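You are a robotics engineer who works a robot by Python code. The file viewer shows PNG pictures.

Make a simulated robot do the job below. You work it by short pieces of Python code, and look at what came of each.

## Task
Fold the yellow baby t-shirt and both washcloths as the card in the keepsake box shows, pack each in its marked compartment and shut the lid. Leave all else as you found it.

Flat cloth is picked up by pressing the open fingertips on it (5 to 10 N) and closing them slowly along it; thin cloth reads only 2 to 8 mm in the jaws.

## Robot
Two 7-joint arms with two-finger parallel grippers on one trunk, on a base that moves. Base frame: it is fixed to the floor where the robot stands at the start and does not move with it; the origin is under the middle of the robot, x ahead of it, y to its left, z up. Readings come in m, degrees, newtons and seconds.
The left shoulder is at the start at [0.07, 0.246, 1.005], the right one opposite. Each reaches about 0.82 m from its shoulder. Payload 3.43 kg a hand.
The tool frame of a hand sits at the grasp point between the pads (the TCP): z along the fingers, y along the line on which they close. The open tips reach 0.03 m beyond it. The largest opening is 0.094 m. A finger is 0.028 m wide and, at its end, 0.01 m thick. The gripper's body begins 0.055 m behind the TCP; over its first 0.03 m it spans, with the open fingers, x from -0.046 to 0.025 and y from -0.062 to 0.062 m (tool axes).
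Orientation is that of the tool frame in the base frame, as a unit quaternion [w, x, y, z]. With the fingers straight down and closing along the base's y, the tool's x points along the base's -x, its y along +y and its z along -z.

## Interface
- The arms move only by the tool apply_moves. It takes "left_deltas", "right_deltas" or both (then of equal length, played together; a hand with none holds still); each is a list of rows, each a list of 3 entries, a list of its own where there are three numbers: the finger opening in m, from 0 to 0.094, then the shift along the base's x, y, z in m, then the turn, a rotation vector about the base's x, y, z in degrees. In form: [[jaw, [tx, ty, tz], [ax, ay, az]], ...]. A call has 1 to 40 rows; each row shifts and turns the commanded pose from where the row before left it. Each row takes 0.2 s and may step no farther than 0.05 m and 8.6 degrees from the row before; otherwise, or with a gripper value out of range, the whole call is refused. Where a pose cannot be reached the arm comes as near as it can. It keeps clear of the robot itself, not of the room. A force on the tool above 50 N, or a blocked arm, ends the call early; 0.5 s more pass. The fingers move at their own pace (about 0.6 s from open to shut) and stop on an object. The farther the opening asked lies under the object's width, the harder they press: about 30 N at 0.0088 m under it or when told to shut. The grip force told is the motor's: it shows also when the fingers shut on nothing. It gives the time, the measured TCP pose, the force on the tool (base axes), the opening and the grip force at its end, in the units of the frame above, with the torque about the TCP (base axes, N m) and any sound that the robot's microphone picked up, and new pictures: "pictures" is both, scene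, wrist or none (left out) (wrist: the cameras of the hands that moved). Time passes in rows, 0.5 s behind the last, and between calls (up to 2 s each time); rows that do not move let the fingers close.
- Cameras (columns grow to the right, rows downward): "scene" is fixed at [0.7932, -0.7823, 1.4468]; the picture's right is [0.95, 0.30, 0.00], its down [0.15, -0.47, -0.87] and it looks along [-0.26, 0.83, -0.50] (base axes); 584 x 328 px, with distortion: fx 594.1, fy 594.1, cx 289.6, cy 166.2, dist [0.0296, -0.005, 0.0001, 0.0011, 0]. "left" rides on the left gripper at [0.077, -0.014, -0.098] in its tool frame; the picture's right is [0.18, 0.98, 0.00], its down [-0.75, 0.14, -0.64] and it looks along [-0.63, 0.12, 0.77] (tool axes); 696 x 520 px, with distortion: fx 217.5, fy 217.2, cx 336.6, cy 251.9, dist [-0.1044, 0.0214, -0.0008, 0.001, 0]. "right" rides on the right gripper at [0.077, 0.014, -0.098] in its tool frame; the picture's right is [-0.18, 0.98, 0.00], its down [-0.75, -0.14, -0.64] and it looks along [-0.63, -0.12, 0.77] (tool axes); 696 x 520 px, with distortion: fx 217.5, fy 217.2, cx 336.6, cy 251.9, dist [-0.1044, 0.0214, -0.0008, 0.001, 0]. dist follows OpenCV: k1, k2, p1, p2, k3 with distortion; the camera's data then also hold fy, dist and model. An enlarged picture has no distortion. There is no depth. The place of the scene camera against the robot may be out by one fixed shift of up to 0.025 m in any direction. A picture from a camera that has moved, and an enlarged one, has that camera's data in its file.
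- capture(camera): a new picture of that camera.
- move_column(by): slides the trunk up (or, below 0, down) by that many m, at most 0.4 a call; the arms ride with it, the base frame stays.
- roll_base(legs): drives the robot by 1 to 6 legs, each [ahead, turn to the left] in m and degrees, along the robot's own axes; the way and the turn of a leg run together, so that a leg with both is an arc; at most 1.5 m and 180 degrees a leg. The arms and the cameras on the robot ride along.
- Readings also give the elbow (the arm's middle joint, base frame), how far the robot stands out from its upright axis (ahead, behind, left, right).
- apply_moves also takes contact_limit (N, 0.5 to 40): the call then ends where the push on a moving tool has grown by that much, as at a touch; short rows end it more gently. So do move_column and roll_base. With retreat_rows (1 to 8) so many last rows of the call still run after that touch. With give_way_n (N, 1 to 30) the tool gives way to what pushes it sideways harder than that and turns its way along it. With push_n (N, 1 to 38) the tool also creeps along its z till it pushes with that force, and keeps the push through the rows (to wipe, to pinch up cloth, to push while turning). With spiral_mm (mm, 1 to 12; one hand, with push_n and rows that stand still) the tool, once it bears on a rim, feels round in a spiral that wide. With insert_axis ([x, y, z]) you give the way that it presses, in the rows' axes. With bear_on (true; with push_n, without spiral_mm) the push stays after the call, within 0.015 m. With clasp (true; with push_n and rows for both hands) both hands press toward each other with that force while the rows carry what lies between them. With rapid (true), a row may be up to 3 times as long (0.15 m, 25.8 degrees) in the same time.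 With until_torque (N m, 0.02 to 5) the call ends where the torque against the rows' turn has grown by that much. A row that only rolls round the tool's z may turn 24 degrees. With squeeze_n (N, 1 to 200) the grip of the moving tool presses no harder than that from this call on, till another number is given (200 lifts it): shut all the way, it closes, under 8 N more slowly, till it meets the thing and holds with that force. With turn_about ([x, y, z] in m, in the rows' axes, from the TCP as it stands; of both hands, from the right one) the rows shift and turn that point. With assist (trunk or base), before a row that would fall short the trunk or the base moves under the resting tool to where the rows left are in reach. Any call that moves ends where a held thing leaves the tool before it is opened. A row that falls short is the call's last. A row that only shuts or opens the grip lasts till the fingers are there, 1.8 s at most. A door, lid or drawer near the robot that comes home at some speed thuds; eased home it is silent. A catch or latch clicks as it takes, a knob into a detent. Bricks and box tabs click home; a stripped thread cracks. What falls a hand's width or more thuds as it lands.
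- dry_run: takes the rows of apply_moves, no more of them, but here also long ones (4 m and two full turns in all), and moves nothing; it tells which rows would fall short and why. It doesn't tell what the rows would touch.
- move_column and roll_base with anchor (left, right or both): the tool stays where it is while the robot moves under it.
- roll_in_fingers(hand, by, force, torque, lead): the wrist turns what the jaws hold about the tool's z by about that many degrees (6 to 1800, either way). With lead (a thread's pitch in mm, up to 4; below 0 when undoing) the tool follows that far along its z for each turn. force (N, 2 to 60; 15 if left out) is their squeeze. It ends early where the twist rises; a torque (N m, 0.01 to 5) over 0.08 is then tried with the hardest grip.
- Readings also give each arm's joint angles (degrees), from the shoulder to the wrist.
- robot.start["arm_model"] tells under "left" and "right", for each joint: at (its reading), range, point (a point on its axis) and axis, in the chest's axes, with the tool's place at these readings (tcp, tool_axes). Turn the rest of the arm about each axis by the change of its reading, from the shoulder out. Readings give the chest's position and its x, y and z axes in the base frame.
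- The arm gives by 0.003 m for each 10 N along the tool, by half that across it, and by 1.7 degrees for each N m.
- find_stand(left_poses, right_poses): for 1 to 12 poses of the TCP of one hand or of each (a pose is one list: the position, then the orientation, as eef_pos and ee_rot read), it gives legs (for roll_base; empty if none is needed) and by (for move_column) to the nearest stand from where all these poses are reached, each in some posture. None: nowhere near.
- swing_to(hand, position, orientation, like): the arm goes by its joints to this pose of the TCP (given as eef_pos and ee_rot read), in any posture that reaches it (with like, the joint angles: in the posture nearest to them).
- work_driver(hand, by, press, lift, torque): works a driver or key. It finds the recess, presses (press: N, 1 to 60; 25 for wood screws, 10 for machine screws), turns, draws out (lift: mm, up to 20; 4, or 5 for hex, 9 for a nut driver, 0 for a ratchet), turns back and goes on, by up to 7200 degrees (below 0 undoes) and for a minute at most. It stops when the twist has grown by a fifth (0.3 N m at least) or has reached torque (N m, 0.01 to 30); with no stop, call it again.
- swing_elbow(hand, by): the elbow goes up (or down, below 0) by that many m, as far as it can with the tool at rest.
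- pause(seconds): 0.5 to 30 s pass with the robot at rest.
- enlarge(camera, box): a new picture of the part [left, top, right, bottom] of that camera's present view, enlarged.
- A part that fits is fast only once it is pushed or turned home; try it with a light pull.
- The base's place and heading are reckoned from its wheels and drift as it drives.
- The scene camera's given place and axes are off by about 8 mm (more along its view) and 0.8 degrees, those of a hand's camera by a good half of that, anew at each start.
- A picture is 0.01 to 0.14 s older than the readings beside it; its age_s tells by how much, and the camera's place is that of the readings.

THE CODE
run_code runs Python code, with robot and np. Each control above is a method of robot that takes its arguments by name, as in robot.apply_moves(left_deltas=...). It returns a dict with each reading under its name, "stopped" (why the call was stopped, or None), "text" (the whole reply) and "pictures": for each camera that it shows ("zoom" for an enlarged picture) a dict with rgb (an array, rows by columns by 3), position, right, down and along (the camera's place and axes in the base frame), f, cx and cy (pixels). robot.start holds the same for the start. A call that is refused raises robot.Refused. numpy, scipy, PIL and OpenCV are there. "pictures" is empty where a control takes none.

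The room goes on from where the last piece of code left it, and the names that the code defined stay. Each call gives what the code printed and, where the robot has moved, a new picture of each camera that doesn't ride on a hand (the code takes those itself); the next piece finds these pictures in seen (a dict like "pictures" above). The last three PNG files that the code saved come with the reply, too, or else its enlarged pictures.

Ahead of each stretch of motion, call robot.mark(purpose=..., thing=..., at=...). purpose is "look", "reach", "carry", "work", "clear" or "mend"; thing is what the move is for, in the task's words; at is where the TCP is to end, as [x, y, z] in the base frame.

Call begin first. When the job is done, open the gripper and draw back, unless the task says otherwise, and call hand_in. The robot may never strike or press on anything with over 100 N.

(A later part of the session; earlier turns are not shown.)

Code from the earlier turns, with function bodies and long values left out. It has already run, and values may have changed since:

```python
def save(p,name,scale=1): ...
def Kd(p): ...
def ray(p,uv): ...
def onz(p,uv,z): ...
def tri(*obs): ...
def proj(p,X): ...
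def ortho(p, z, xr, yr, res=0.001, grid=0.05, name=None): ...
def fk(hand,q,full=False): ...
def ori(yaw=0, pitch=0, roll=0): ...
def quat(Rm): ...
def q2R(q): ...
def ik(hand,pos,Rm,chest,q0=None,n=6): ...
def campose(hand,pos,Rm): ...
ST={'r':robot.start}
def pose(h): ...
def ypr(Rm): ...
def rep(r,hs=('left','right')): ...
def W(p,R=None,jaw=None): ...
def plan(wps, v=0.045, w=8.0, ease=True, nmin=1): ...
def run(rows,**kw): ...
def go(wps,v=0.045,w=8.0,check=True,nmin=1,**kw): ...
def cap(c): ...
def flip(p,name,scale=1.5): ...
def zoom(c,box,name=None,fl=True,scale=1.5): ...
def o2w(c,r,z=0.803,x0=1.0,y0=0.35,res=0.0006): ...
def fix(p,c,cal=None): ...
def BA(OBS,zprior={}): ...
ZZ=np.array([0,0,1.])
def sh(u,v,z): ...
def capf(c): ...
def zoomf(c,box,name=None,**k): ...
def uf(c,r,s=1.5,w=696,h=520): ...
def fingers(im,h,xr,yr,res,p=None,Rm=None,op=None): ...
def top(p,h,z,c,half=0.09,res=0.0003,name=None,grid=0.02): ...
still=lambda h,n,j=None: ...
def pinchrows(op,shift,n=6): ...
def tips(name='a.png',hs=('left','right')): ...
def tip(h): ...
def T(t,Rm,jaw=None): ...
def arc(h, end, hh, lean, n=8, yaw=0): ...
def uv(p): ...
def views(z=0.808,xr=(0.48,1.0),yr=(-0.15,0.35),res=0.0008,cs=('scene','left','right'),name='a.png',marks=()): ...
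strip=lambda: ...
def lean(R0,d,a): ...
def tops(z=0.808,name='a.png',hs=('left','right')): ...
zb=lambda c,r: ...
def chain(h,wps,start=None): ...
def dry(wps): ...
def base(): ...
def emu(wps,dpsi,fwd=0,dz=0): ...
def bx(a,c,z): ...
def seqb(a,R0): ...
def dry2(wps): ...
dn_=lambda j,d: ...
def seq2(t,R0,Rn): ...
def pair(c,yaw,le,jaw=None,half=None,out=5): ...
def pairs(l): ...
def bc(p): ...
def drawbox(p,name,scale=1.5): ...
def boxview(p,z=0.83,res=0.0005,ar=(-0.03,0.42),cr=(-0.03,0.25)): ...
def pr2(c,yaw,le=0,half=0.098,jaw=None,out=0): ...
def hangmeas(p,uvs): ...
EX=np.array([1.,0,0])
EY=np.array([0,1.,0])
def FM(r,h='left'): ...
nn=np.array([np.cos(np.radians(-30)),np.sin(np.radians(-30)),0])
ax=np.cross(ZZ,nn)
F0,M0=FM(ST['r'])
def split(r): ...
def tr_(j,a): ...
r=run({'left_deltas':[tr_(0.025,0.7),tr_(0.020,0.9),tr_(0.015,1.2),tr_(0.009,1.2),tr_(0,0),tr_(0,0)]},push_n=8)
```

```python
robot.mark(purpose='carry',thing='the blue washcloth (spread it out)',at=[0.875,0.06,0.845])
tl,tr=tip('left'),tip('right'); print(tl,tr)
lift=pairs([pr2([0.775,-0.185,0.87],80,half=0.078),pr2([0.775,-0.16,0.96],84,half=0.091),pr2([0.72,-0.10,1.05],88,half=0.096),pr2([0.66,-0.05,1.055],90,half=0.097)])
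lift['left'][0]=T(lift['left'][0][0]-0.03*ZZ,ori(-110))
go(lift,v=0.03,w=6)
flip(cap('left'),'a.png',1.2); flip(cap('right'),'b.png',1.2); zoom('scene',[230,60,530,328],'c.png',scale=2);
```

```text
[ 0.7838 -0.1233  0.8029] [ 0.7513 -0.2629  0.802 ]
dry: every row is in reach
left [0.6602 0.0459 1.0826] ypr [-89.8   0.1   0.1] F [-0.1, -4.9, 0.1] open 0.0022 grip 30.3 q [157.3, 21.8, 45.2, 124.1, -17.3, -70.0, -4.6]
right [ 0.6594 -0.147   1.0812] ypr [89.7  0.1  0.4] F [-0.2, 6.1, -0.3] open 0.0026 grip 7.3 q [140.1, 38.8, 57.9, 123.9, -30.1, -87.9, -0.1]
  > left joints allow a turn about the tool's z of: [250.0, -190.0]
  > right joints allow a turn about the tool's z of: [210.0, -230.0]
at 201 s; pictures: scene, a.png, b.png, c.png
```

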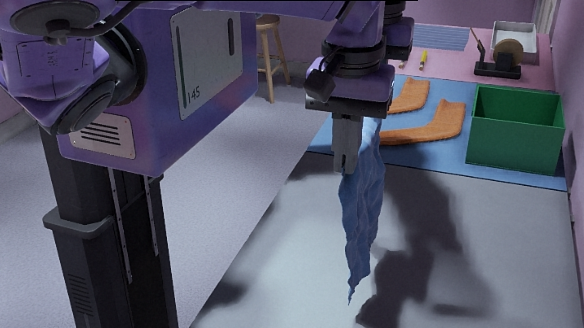

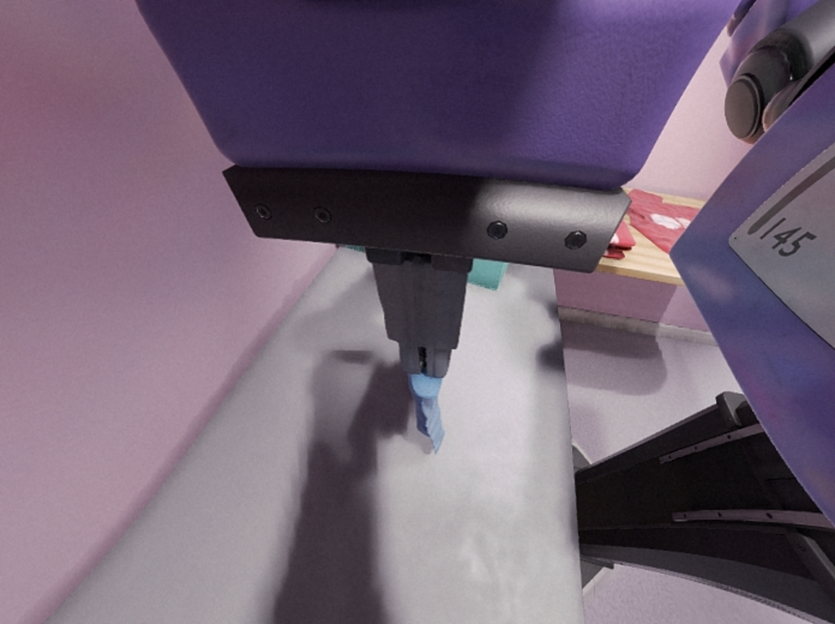

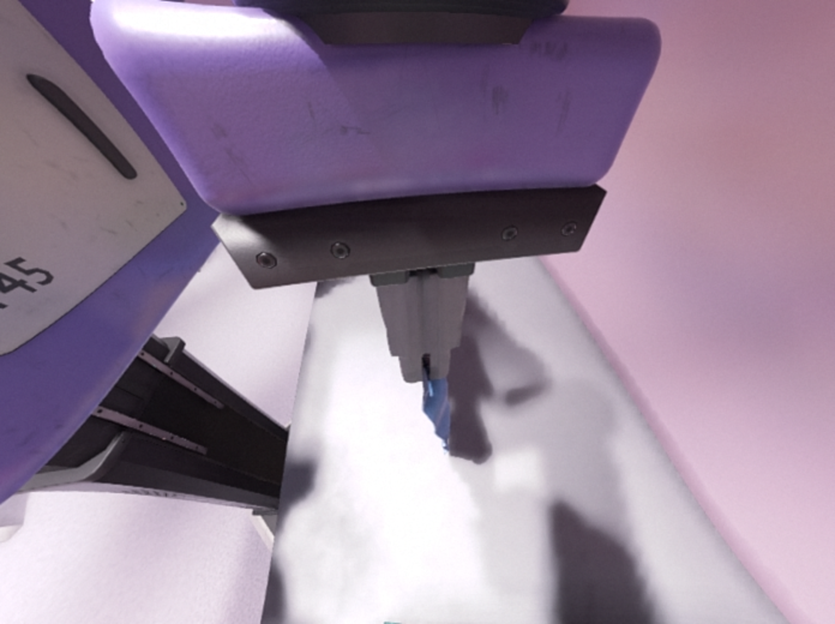

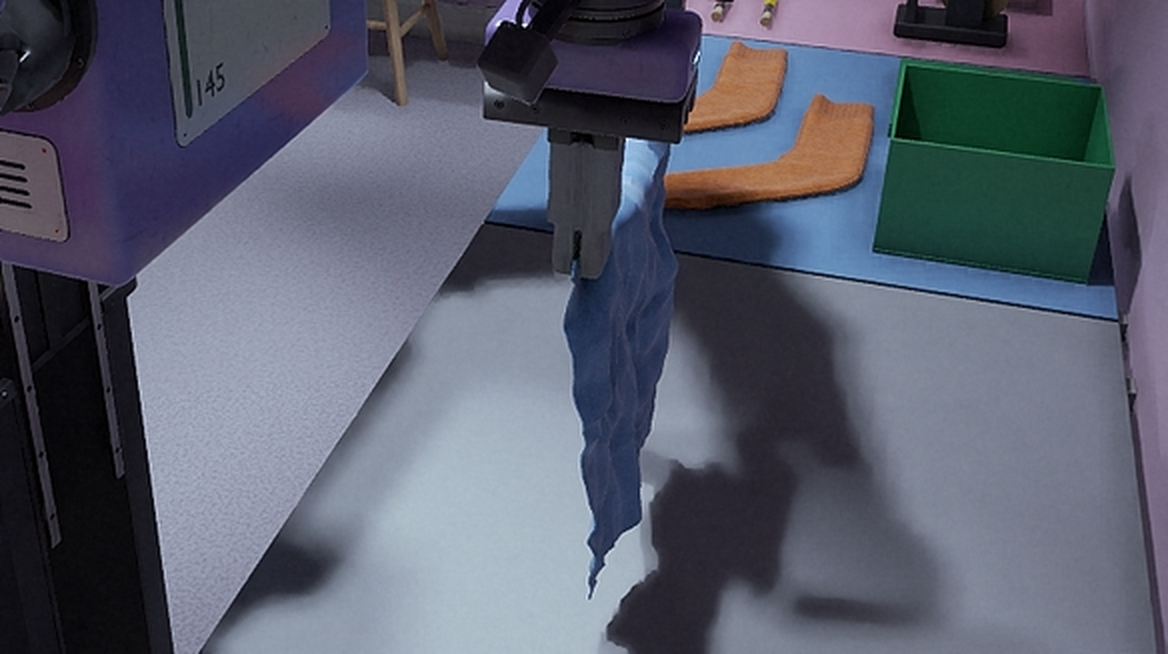

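```python
YC=-0.045; HF=0.092
go(pairs([pr2([0.645,YC,1.035],90,0,HF),pr2([0.655,YC,1.005],90,-8,HF),pr2([0.72,YC,0.945],90,-15,HF),pr2([0.80,YC,0.87],90,-15,HF),pr2([0.85,YC,0.826],90,-12,HF),pr2([0.875,YC,0.816],90,-8,HF)]),v=0.028,w=6)
views(0.804,xr=(0.55,0.98),yr=(-0.25,0.17),res=0.0007); tips('b.png'); print(ST['r']['right_elbow'])
```

```text
dry: every row is in reach
left [0.8794 0.0482 0.8459] ypr [-90.2  -0.4  -8.4] F [-0.7, -0.2, 0.1] open 0.0022 grip 29.8 q [101.1, 4.8, 37.5, 59.7, -21.6, -73.2, -31.9]
right [ 0.8796 -0.1372  0.8456] ypr [90.3 -0.2  8. ] F [-0.7, 1.8, -0.2] open 0.0026 grip 7.2 q [91.6, 5.2, 54.1, 49.7, -34.8, -85.0, -34.4]
  > left joints allow a turn about the tool's z of: [160.0, -230.0]
  > right joints allow a turn about the tool's z of: [230.0, -150.0]
[0.633, -0.281, 1.165]
at 206 s; pictures: scene, a.png, b.png
```

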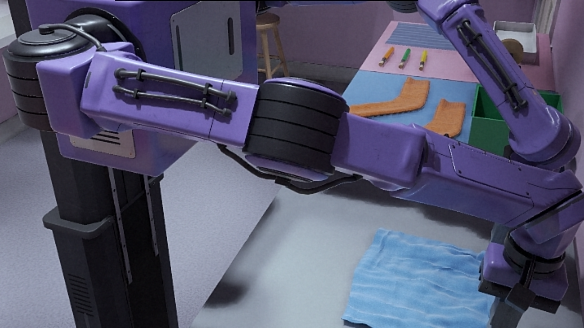

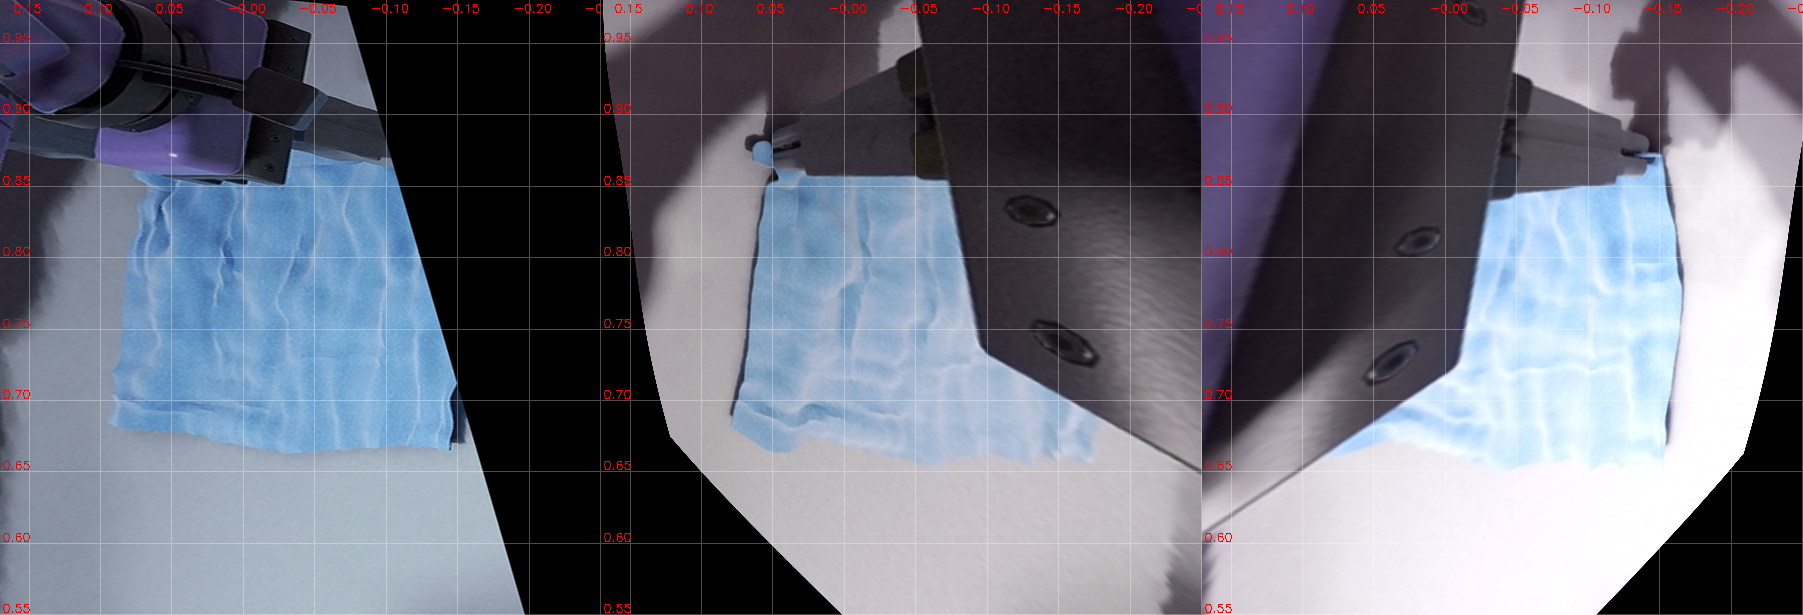

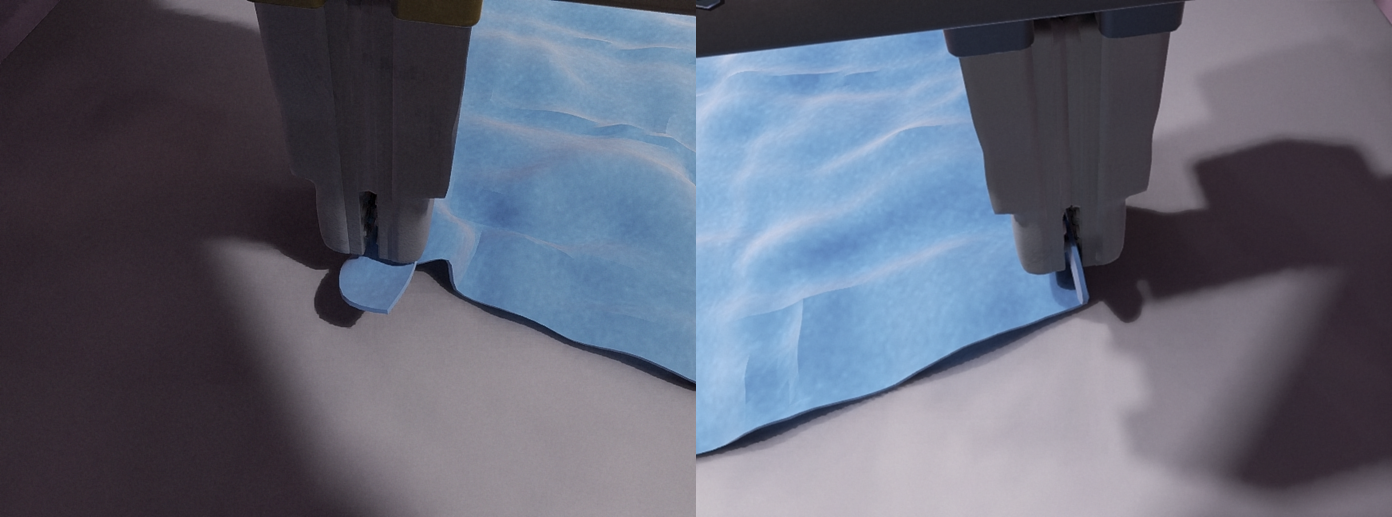

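```python
robot.mark(purpose='work',thing='the blue washcloth (first fold)',at=[0.69,0.05,0.842])
go({'left':arc('left',[0.703,0.049,0.814],0.064,33,n=9,yaw=-6),'right':arc('right',[0.672,-0.134,0.814],0.07,33,n=9,yaw=-4)},v=0.026)
views(0.806,xr=(0.58,0.88),yr=(-0.22,0.17),res=0.0006); tips('b.png'); print(ST['r']['right_elbow'])
```

```text
dry: every row is in reach
left [0.6901 0.0479 0.8407] ypr [-95.1  -3.5  24.7] F [0.4, 0.2, 0.8] open 0.0021 grip 29.6 q [129.0, -9.9, 29.4, 126.7, -111.3, -40.3, 63.6]
right [ 0.6593 -0.1338  0.8409] ypr [ 86.6   1.7 -24.7] F [0.5, 0.4, -0.2] open 0.0026 grip 7.1 q [114.2, 19.0, 36.8, 132.3, -117.7, -61.2, 54.5]
  > left joints allow a turn about the tool's z of: [30.0, -120.0]
  > right joints allow a turn about the tool's z of: [130.0, -130.0]
[0.6, -0.354, 1.266]
at 210 s; pictures: scene, a.png, b.png
```

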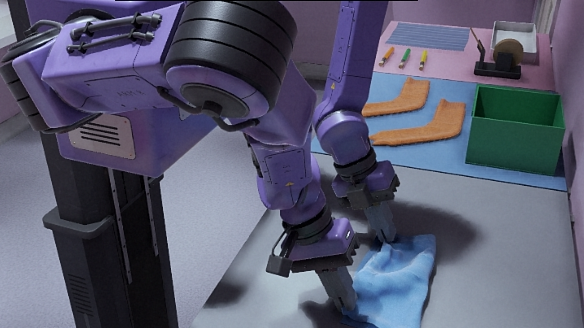

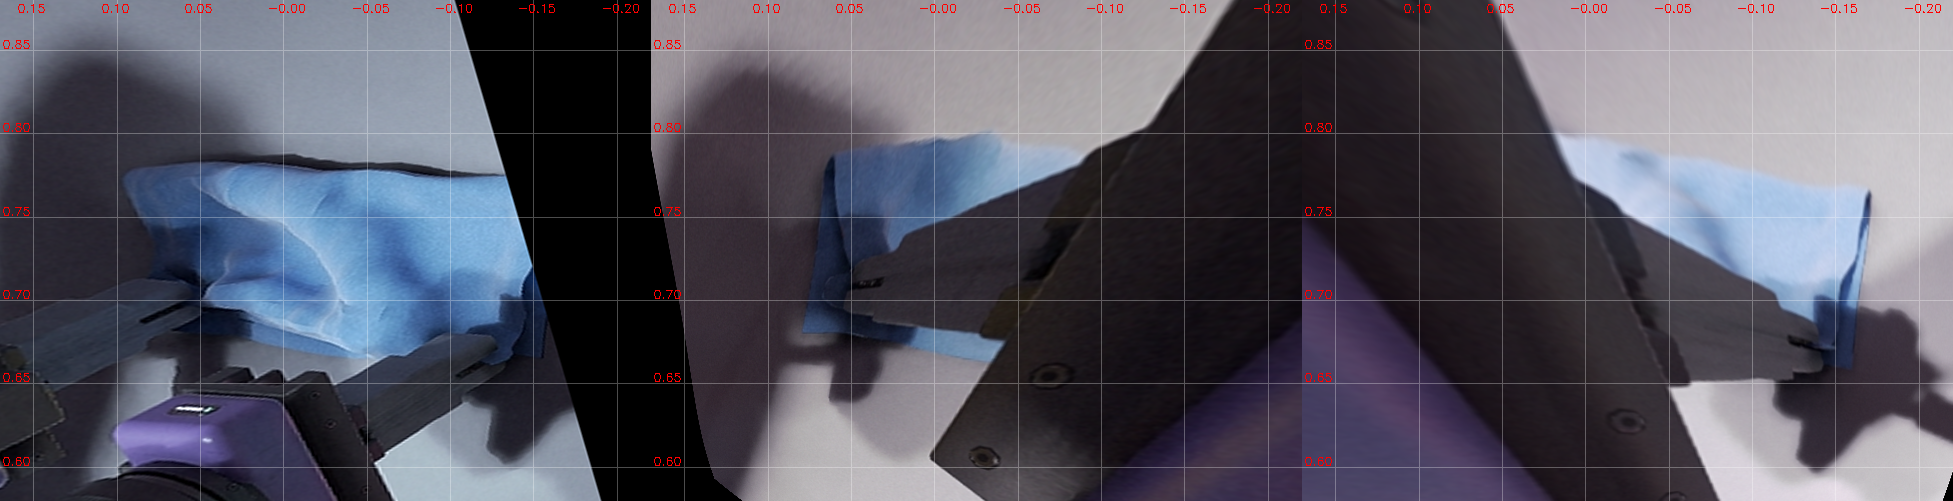

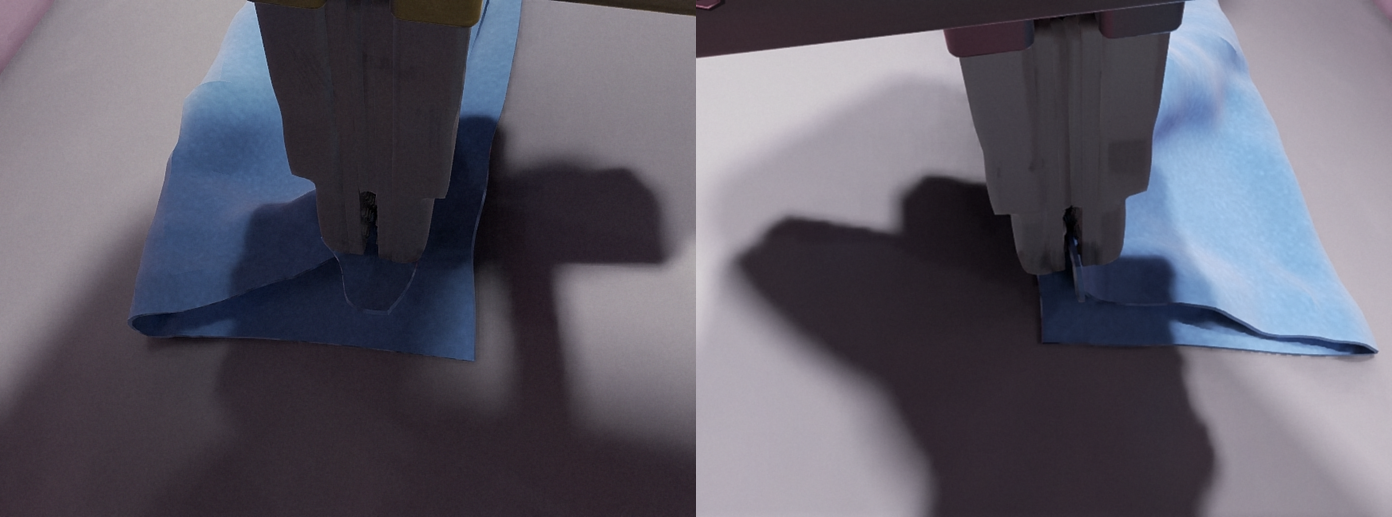

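```python
run({'left_deltas':[dn_(0,[0.007,0.002,0.0]),dn_(0.016,[0,0,0]),dn_(0.016,[0,0,0])],'right_deltas':[dn_(0,[0.005,-0.002,0.0]),dn_(0.016,[0,-0.002,0]),dn_(0.016,[0,0,0])]})
robot.mark(purpose='clear',thing='the blue washcloth',at=[0.70,0.04,0.92])
tl,tr=tip('left'),tip('right')
go({'left':[T(tl-EX*0.02,lean(ori(-95),-EX,16),0.016),T(tl-EX*0.038+ZZ*0.012,lean(ori(-95),-EX,6),0.02),T([0.70,0.04,0.90],ori(-120),0.035)],
    'right':[T(tr-EX*0.018+ZZ*0.002,lean(ori(86),-EX,16),0.016),T(tr-EX*0.033+ZZ*0.014,lean(ori(86),-EX,6),0.02),T([0.655,-0.15,0.89],ori(60),0.035)]},v=0.022)
views(0.806,xr=(0.58,0.88),yr=(-0.22,0.17),res=0.0006); zoom('scene',[300,210,480,328],'c.png',scale=2); flip(cap('right'),'b.png')
```

```text
left [0.6974 0.0502 0.8406] ypr [-95.1  -3.3  24.6] F [-0.7, -0.4, 0.6] open 0.0161 grip 0.0 q [128.9, -9.3, 28.5, 125.9, -111.6, -39.2, 62.2]
right [ 0.6643 -0.1378  0.8415] ypr [ 86.6   1.5 -24.7] F [0.4, 0.5, -0.8] open 0.0156 grip 0.0 q [114.7, 19.7, 36.3, 131.9, -117.8, -60.2, 53.1]
  > left joints allow a turn about the tool's z of: [30.0, -120.0]
  > right joints allow a turn about the tool's z of: [140.0, -130.0]
dry: every row is in reach
left [0.6996 0.04   0.93  ] ypr [-120.    -0.4    0.1] F [-0.3, 0.4, -0.5] open 0.0337 grip 0.1 q [131.2, 16.1, 41.0, 118.4, -47.6, -53.8, -27.6]
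right [ 0.6543 -0.1498  0.9193] ypr [60.1 -0.  -0.3] F [0.1, 1.2, -1.0] open 0.0338 grip 0.1 q [130.8, 25.6, 39.2, 127.2, -58.1, -55.0, 27.4]
  > left joints allow a turn about the tool's z of: [170.0, -170.0]
  > right joints allow a turn about the tool's z of: [210.0, -220.0]
at 213 s; pictures: scene, a.png, c.png, b.png
```

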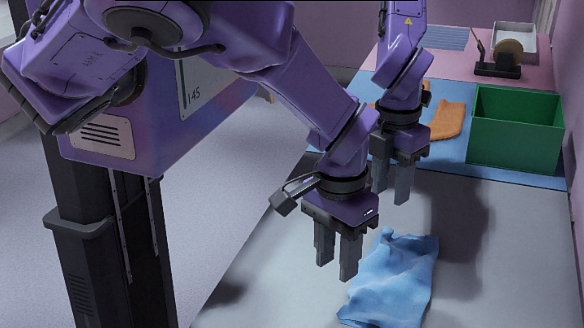

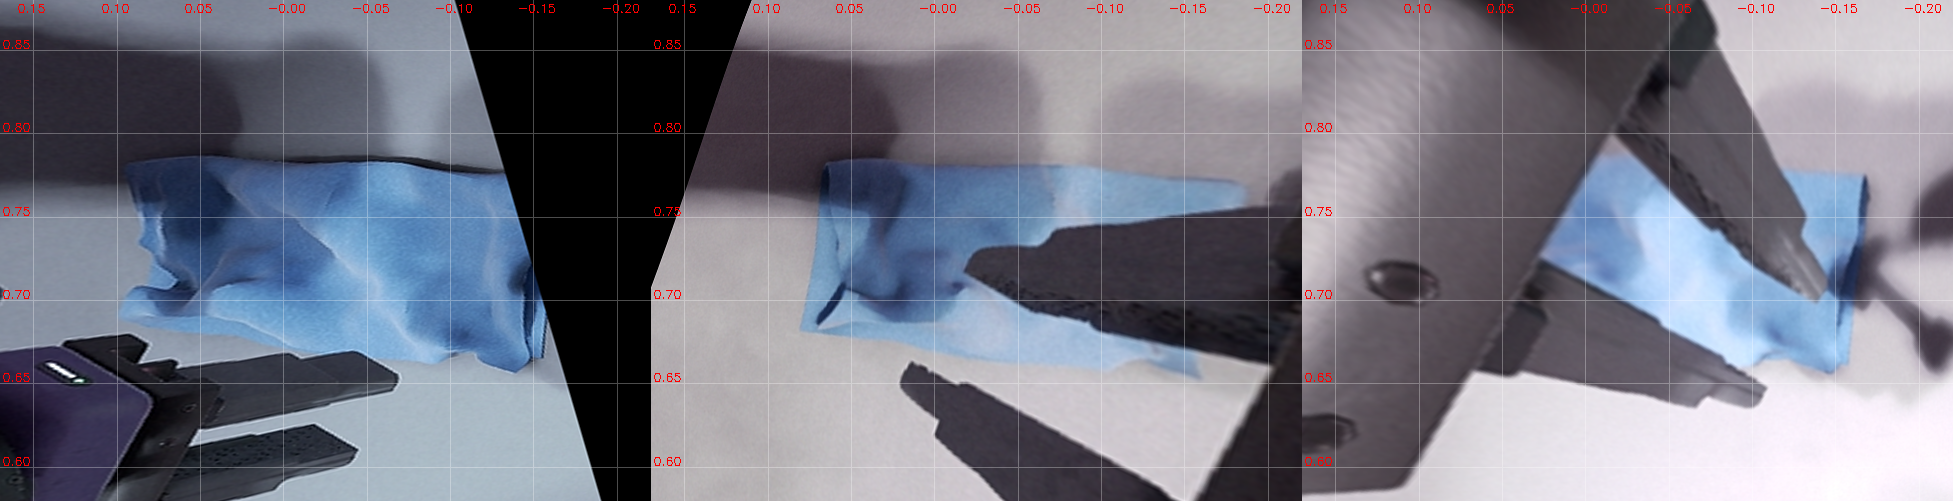

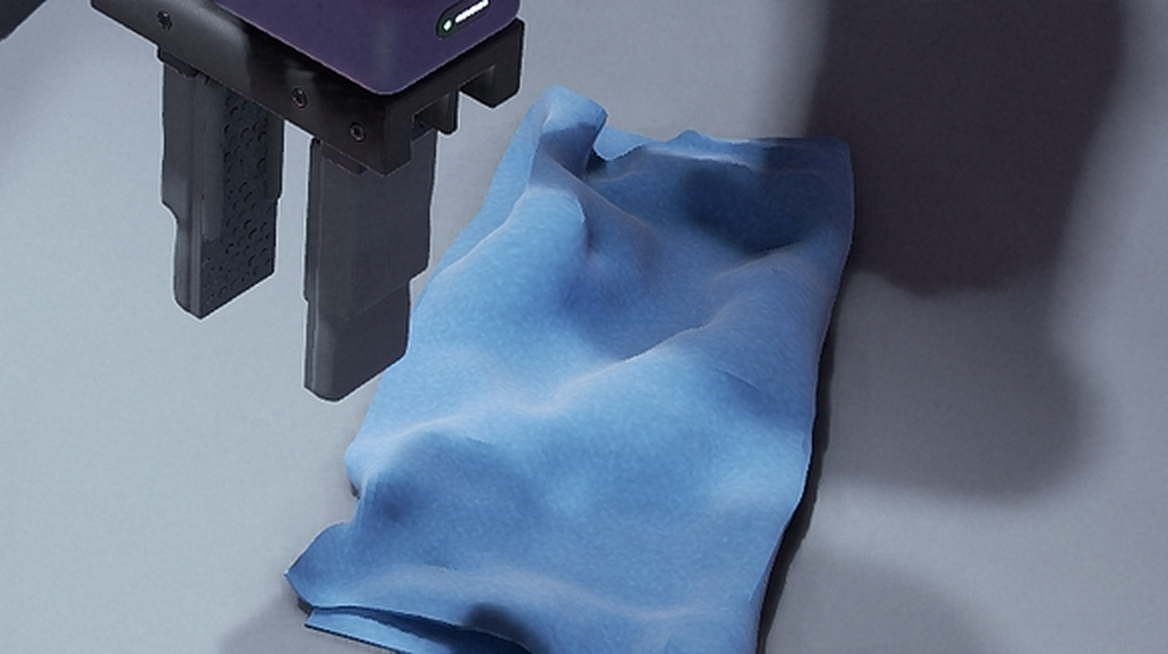

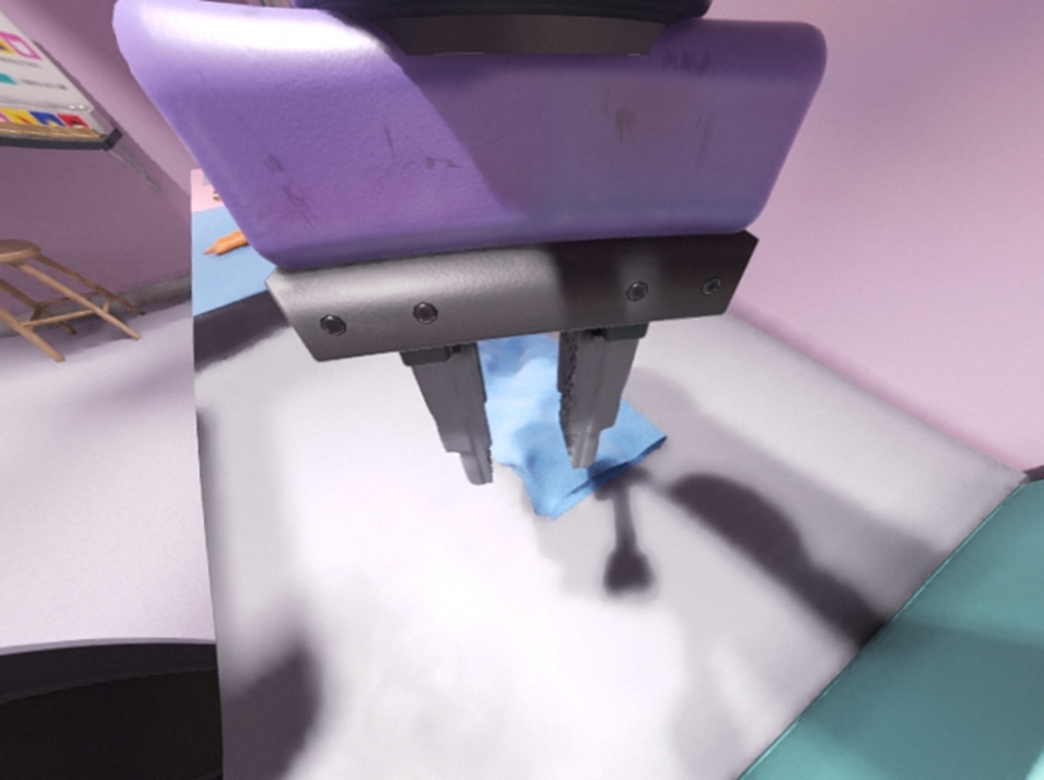

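```python
a5=np.radians(-5); U5=np.array([np.cos(a5),np.sin(a5),0]); V5=np.array([-np.sin(a5),np.cos(a5),0])
RN2=lean(ori(-5),-V5,3); RF2=lean(lean(ori(-185),U5,11),-V5,3)
w={'left':[T([0.76,-0.07,0.88],lean(ori(-163),EX,6)),T([0.765,-0.155,0.835],RF2,0.038)],'right':[T([0.66,-0.155,0.87],ori(18)),T([0.676,-0.147,0.835],RN2,0.038)]}
tail={'left':[T([0.763,-0.155,0.803],lean(RF2,-V5,3)),T([0.77,-0.05,0.88],RF2),T([0.777,0.05,0.822],lean(RF2,EY,20))],'right':[T([0.676,-0.147,0.803],lean(RN2,-V5,3)),T([0.683,-0.04,0.88],RN2),T([0.692,0.06,0.822],lean(RN2,EY,20))]}
t=dry2({h:w[h]+tail[h] for h in w})
if t.startswith('every'):
    robot.mark(purpose='reach',thing='the blue washcloth (right end)',at=[0.676,-0.147,0.832])
    go(w,v=0.04); tops(0.806,'a.png'); tips('b.png')
```

```text
every row is in reach
dry: every row is in reach
left [ 0.7705 -0.1574  0.8645] ypr [175.9  11.4  -3.3] F [-0.1, 0.3, -0.6] open 0.0367 grip 0.0 q [90.0, -17.6, 60.1, 45.5, -31.8, -93.1, -94.8]
right [ 0.6767 -0.1488  0.8647] ypr [-5.2 -0.2  2.7] F [-0.5, 1.1, -0.2] open 0.0368 grip 0.0 q [128.3, 12.3, 28.4, 119.8, -55.5, -34.4, 79.6]
  > left joints allow a turn about the tool's z of: [90.0, -150.0]
  > right joints allow a turn about the tool's z of: [160.0, -270.0]
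at 215 s; pictures: scene, a.png, b.png
```

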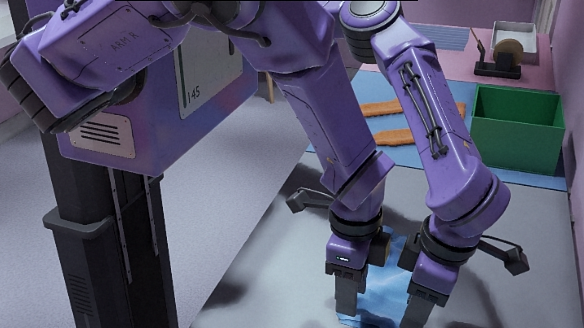

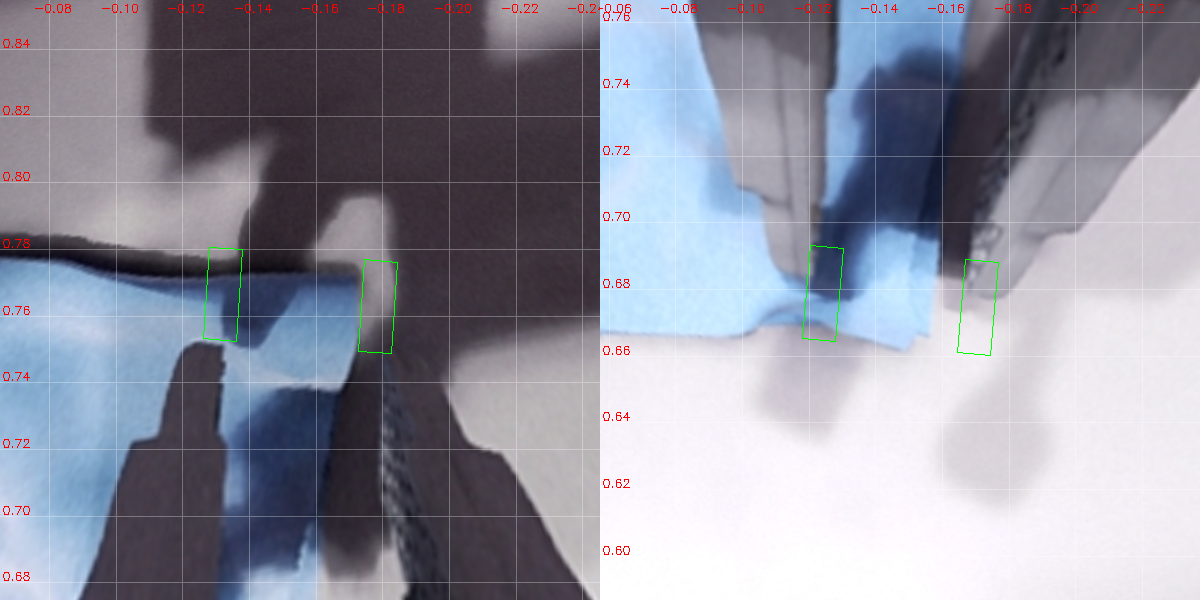

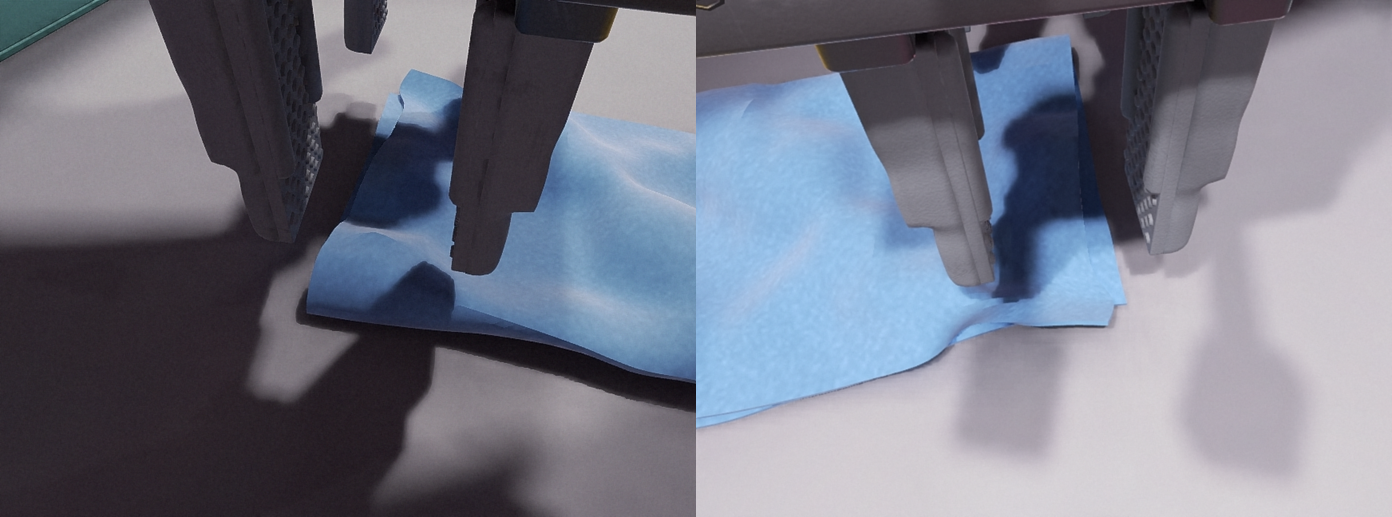

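```python
go({'left':[T([0.764,-0.159,0.808],RF2)],'right':[T([0.677,-0.1435,0.807],RN2)]},v=0.012)
robot.mark(purpose='work',thing='the blue washcloth (second fold)',at=[0.69,0.06,0.85])
def scoop(op,d,shift,tilt,n=6):
    rows=pinchrows(op,np.array(d)*shift,n); a=np.cross(ZZ,d); ws=np.linspace(0.5,1.5,n-1); ws=ws/ws.sum()*tilt
    for i,t in enumerate(ws): rows[i]=[rows[i][0],(np.array(rows[i][1])-np.array(d)*0.00052*t).round(5).tolist(),(-a*t).round(3).tolist()]
    return rows
r=run({'left_deltas':still('left',4)+scoop(0.037,V5,0.012,3),'right_deltas':still('right',4)+scoop(0.037,V5,0.012,4)},push_n=7)
tips('b.png'); views(0.806,xr=(0.58,0.88),yr=(-0.22,0.17),res=0.0006); print(tip('left'),tip('right'))
```

```text
dry: every row is in reach
left [ 0.77   -0.1611  0.8375] ypr [175.5  10.8  -3.1] F [-0.3, -0.1, 0.5] open 0.0367 grip 0.2 q [86.2, -19.9, 58.2, 41.3, -33.8, -90.8, -97.4]
right [ 0.6767 -0.1452  0.8374] ypr [-5.1  0.3  3. ] F [0.0, 0.8, -0.6] open 0.0368 grip 0.1 q [124.9, 8.0, 26.4, 117.7, -59.5, -29.0, 81.4]
  > left joints allow a turn about the tool's z of: [80.0, -140.0]
  > right joints allow a turn about the tool's z of: [160.0, -270.0]
left [ 0.7686 -0.1509  0.833 ] ypr [175.8  10.6  -5.7] F [-1.6, -1.9, 7.3] open 0.0042 grip 29.9 q [86.5, -19.8, 56.6, 42.1, -33.6, -91.8, -96.2]
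right [ 0.677  -0.1352  0.8323] ypr [-5.2  0.6  7.3] F [1.1, -1.0, 5.2] open 0.0029 grip 10.7 q [123.5, 9.0, 26.3, 117.5, -61.6, -24.4, 80.1]
  > left joints allow a turn about the tool's z of: [80.0, -140.0]
  > right joints allow a turn about the tool's z of: [180.0, -270.0]
[ 0.7634 -0.1475  0.8037] [ 0.6776 -0.1315  0.8025]
at 220 s; pictures: scene, b.png, a.png
```

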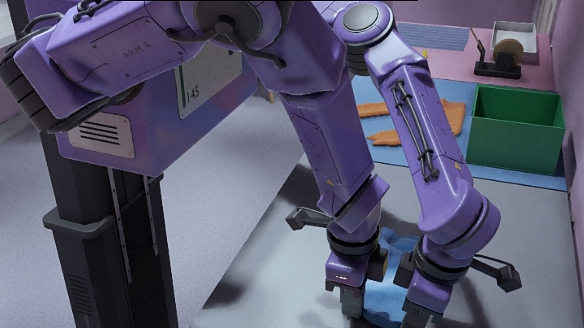

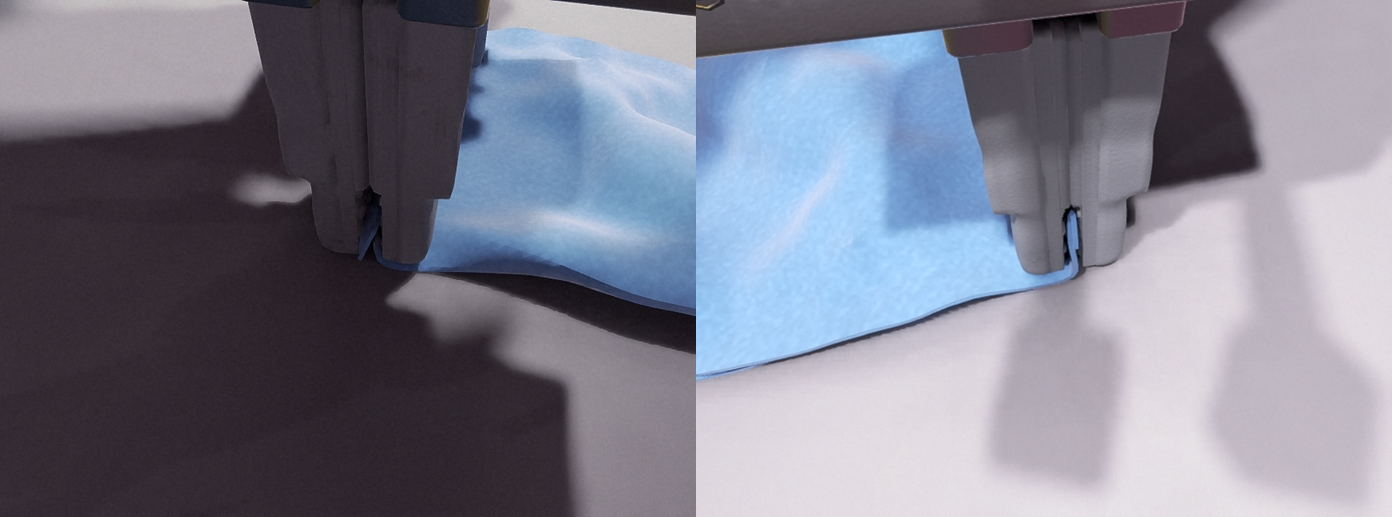

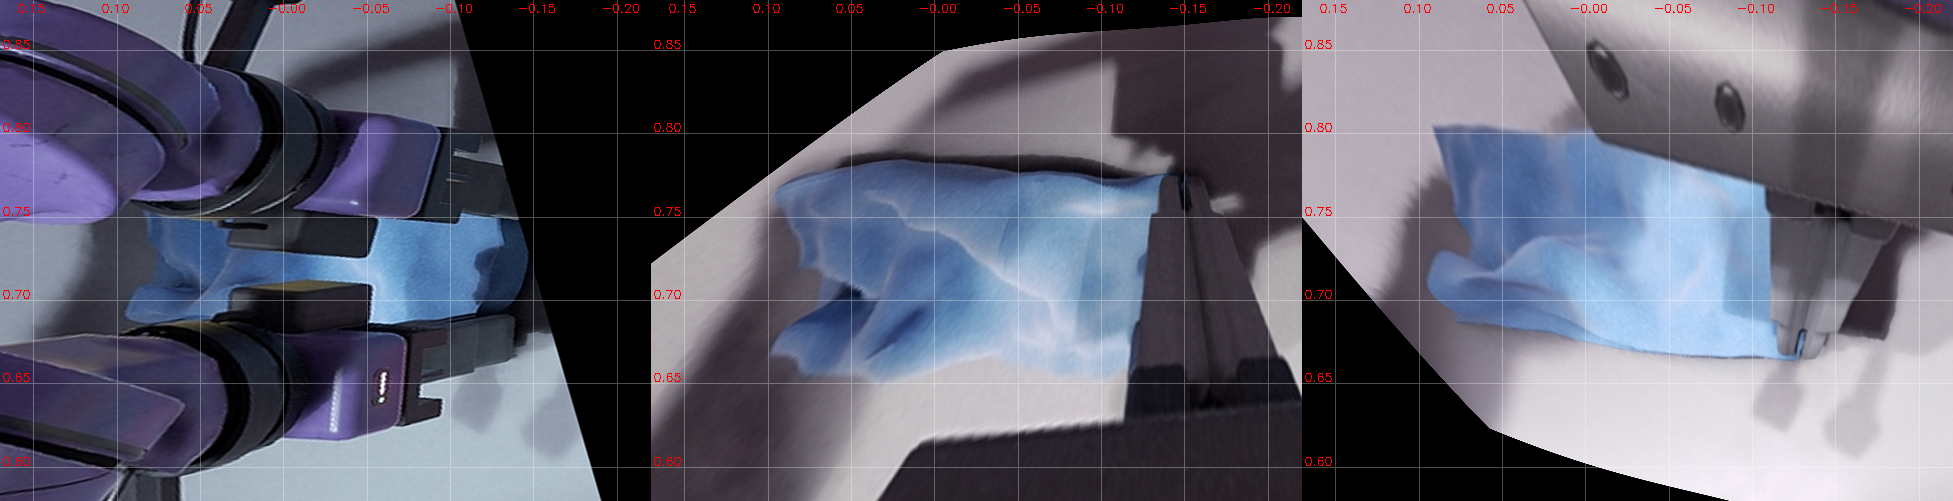

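```python
go({'left':arc('left',[0.779,0.043,0.822],0.066,24,n=9,yaw=-1),'right':arc('right',[0.693,0.054,0.822],0.066,25,n=9,yaw=-2)},v=0.024)
tips('b.png'); views(0.81,xr=(0.6,0.85),yr=(-0.12,0.13),res=0.0005); zoom('scene',[320,200,470,310],'c.png',scale=2);
```

```text
dry: every row is in reach
left [0.7861 0.0525 0.8477] ypr [170.6   9.4  18.5] F [-1.0, 0.4, -0.7] open 0.0039 grip 30.0 q [93.7, 33.9, 61.2, 91.3, -46.7, -65.9, -120.5]
right [0.6935 0.0639 0.8482] ypr [ -6.6   1.1 -17.4] F [0.6, 1.6, 0.0] open 0.0029 grip 10.3 q [91.8, -15.2, 63.5, 74.3, -51.6, -98.7, 119.2]
  > left joints allow a turn about the tool's z of: [60.0, -150.0]
  > right joints allow a turn about the tool's z of: [60.0, -310.0]
at 224 s; pictures: scene, b.png, a.png, c.png
```

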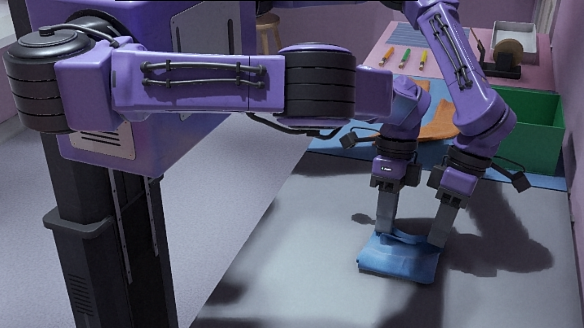

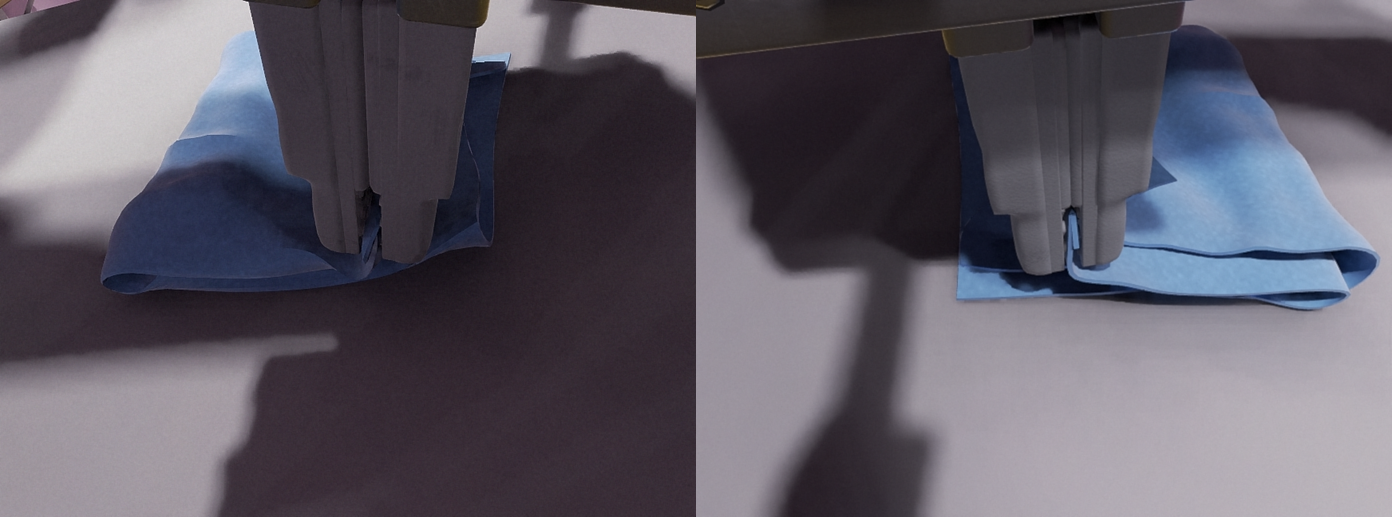

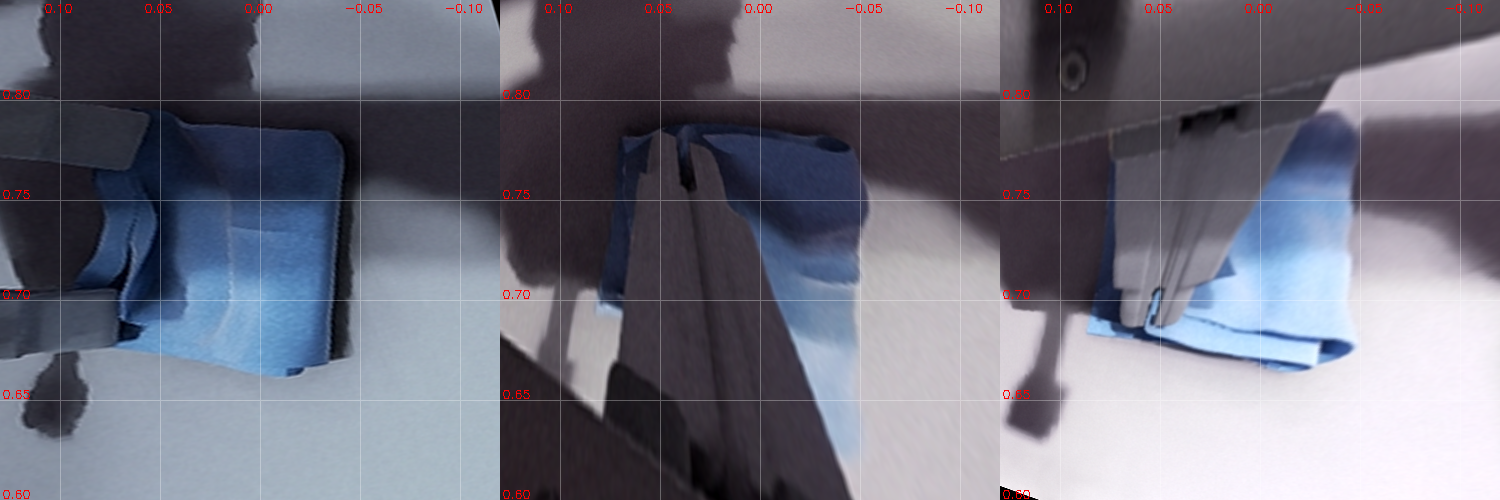

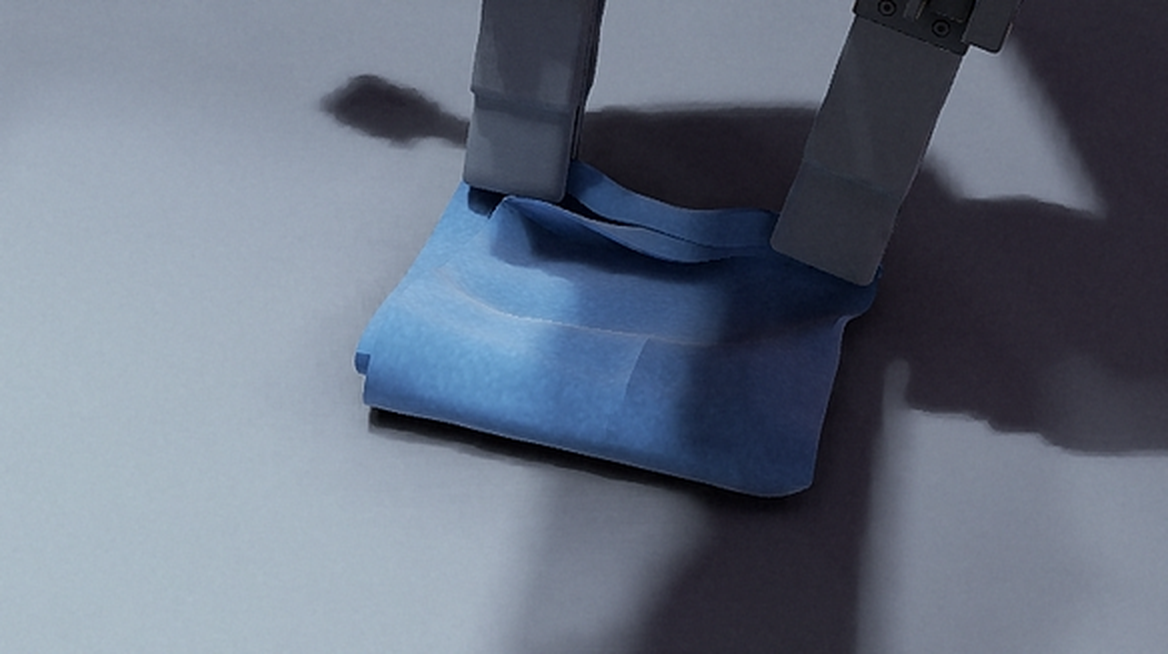

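```python
run({h+'_deltas':[dn_(0,EY*0.002-ZZ*0.002),dn_(0.016,EY*0.006),dn_(0.016,[0,0,0])] for h in('left','right')})
robot.mark(purpose='clear',thing='the blue washcloth',at=[0.72,-0.03,0.89])
tl,tr=tip('left'),tip('right'); Rl,Rr=pose('left')[1],pose('right')[1]
w={'left':[T(tl+V5*0.018,lean(Rl,-V5,6),0.016),T(tl+V5*0.032+ZZ*0.012,lean(Rl,-V5,12),0.02),T(tl+V5*0.05+ZZ*0.05+EX*0.005,lean(Rl,-V5,16),0.03),T([0.72,0.24,0.97],ori(-140),0.06)],
   'right':[T(tr+V5*0.018,lean(Rr,-V5,6),0.016),T(tr+V5*0.032+ZZ*0.012,lean(Rr,-V5,12),0.02),T(tr+V5*0.02+ZZ*0.05,lean(Rr,-V5,16),0.03),T([0.708,-0.025,0.875],lean(ori(-5),-V5,2),0.04)]}
go(w,v=0.024)
views(0.812,xr=(0.6,0.85),yr=(-0.12,0.13),res=0.0005); zoom('right',[250,100,470,290],'b.png',scale=1.5); zoom('scene',[320,200,470,310],'c.png',scale=1.5);
```

```text
left [0.7862 0.0604 0.8455] ypr [170.6   9.6  18.5] F [-0.5, -0.1, -0.4] open 0.0159 grip 0.0 q [93.7, 35.0, 60.8, 91.7, -46.8, -65.8, -121.3]
right [0.6937 0.0714 0.8459] ypr [ -6.6   1.1 -17.4] F [0.3, 1.5, -0.9] open 0.0159 grip 0.0 q [91.3, -16.8, 63.3, 72.2, -51.3, -98.7, 118.8]
  > left joints allow a turn about the tool's z of: [60.0, -150.0]
  > right joints allow a turn about the tool's z of: [60.0, -310.0]
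dry: every row is in reach
left [0.72   0.2401 1.0001] ypr [-139.9   -0.     0. ] F [0.2, 0.0, 0.1] open 0.0608 grip 0.1 q [144.1, 66.9, 34.6, 127.2, -50.2, -90.9, -58.7]
right [ 0.7078 -0.0252  0.9049] ypr [-5.2  0.   1.7] F [-0.2, 1.5, -0.2] open 0.0398 grip 0.0 q [96.2, 17.8, 71.4, 103.8, -63.7, -83.9, 109.0]
  > left joints allow a turn about the tool's z of: [120.0, -320.0]
  > right joints allow a turn about the tool's z of: [110.0, -290.0]
at 229 s; pictures: scene, a.png, b.png, c.png
```

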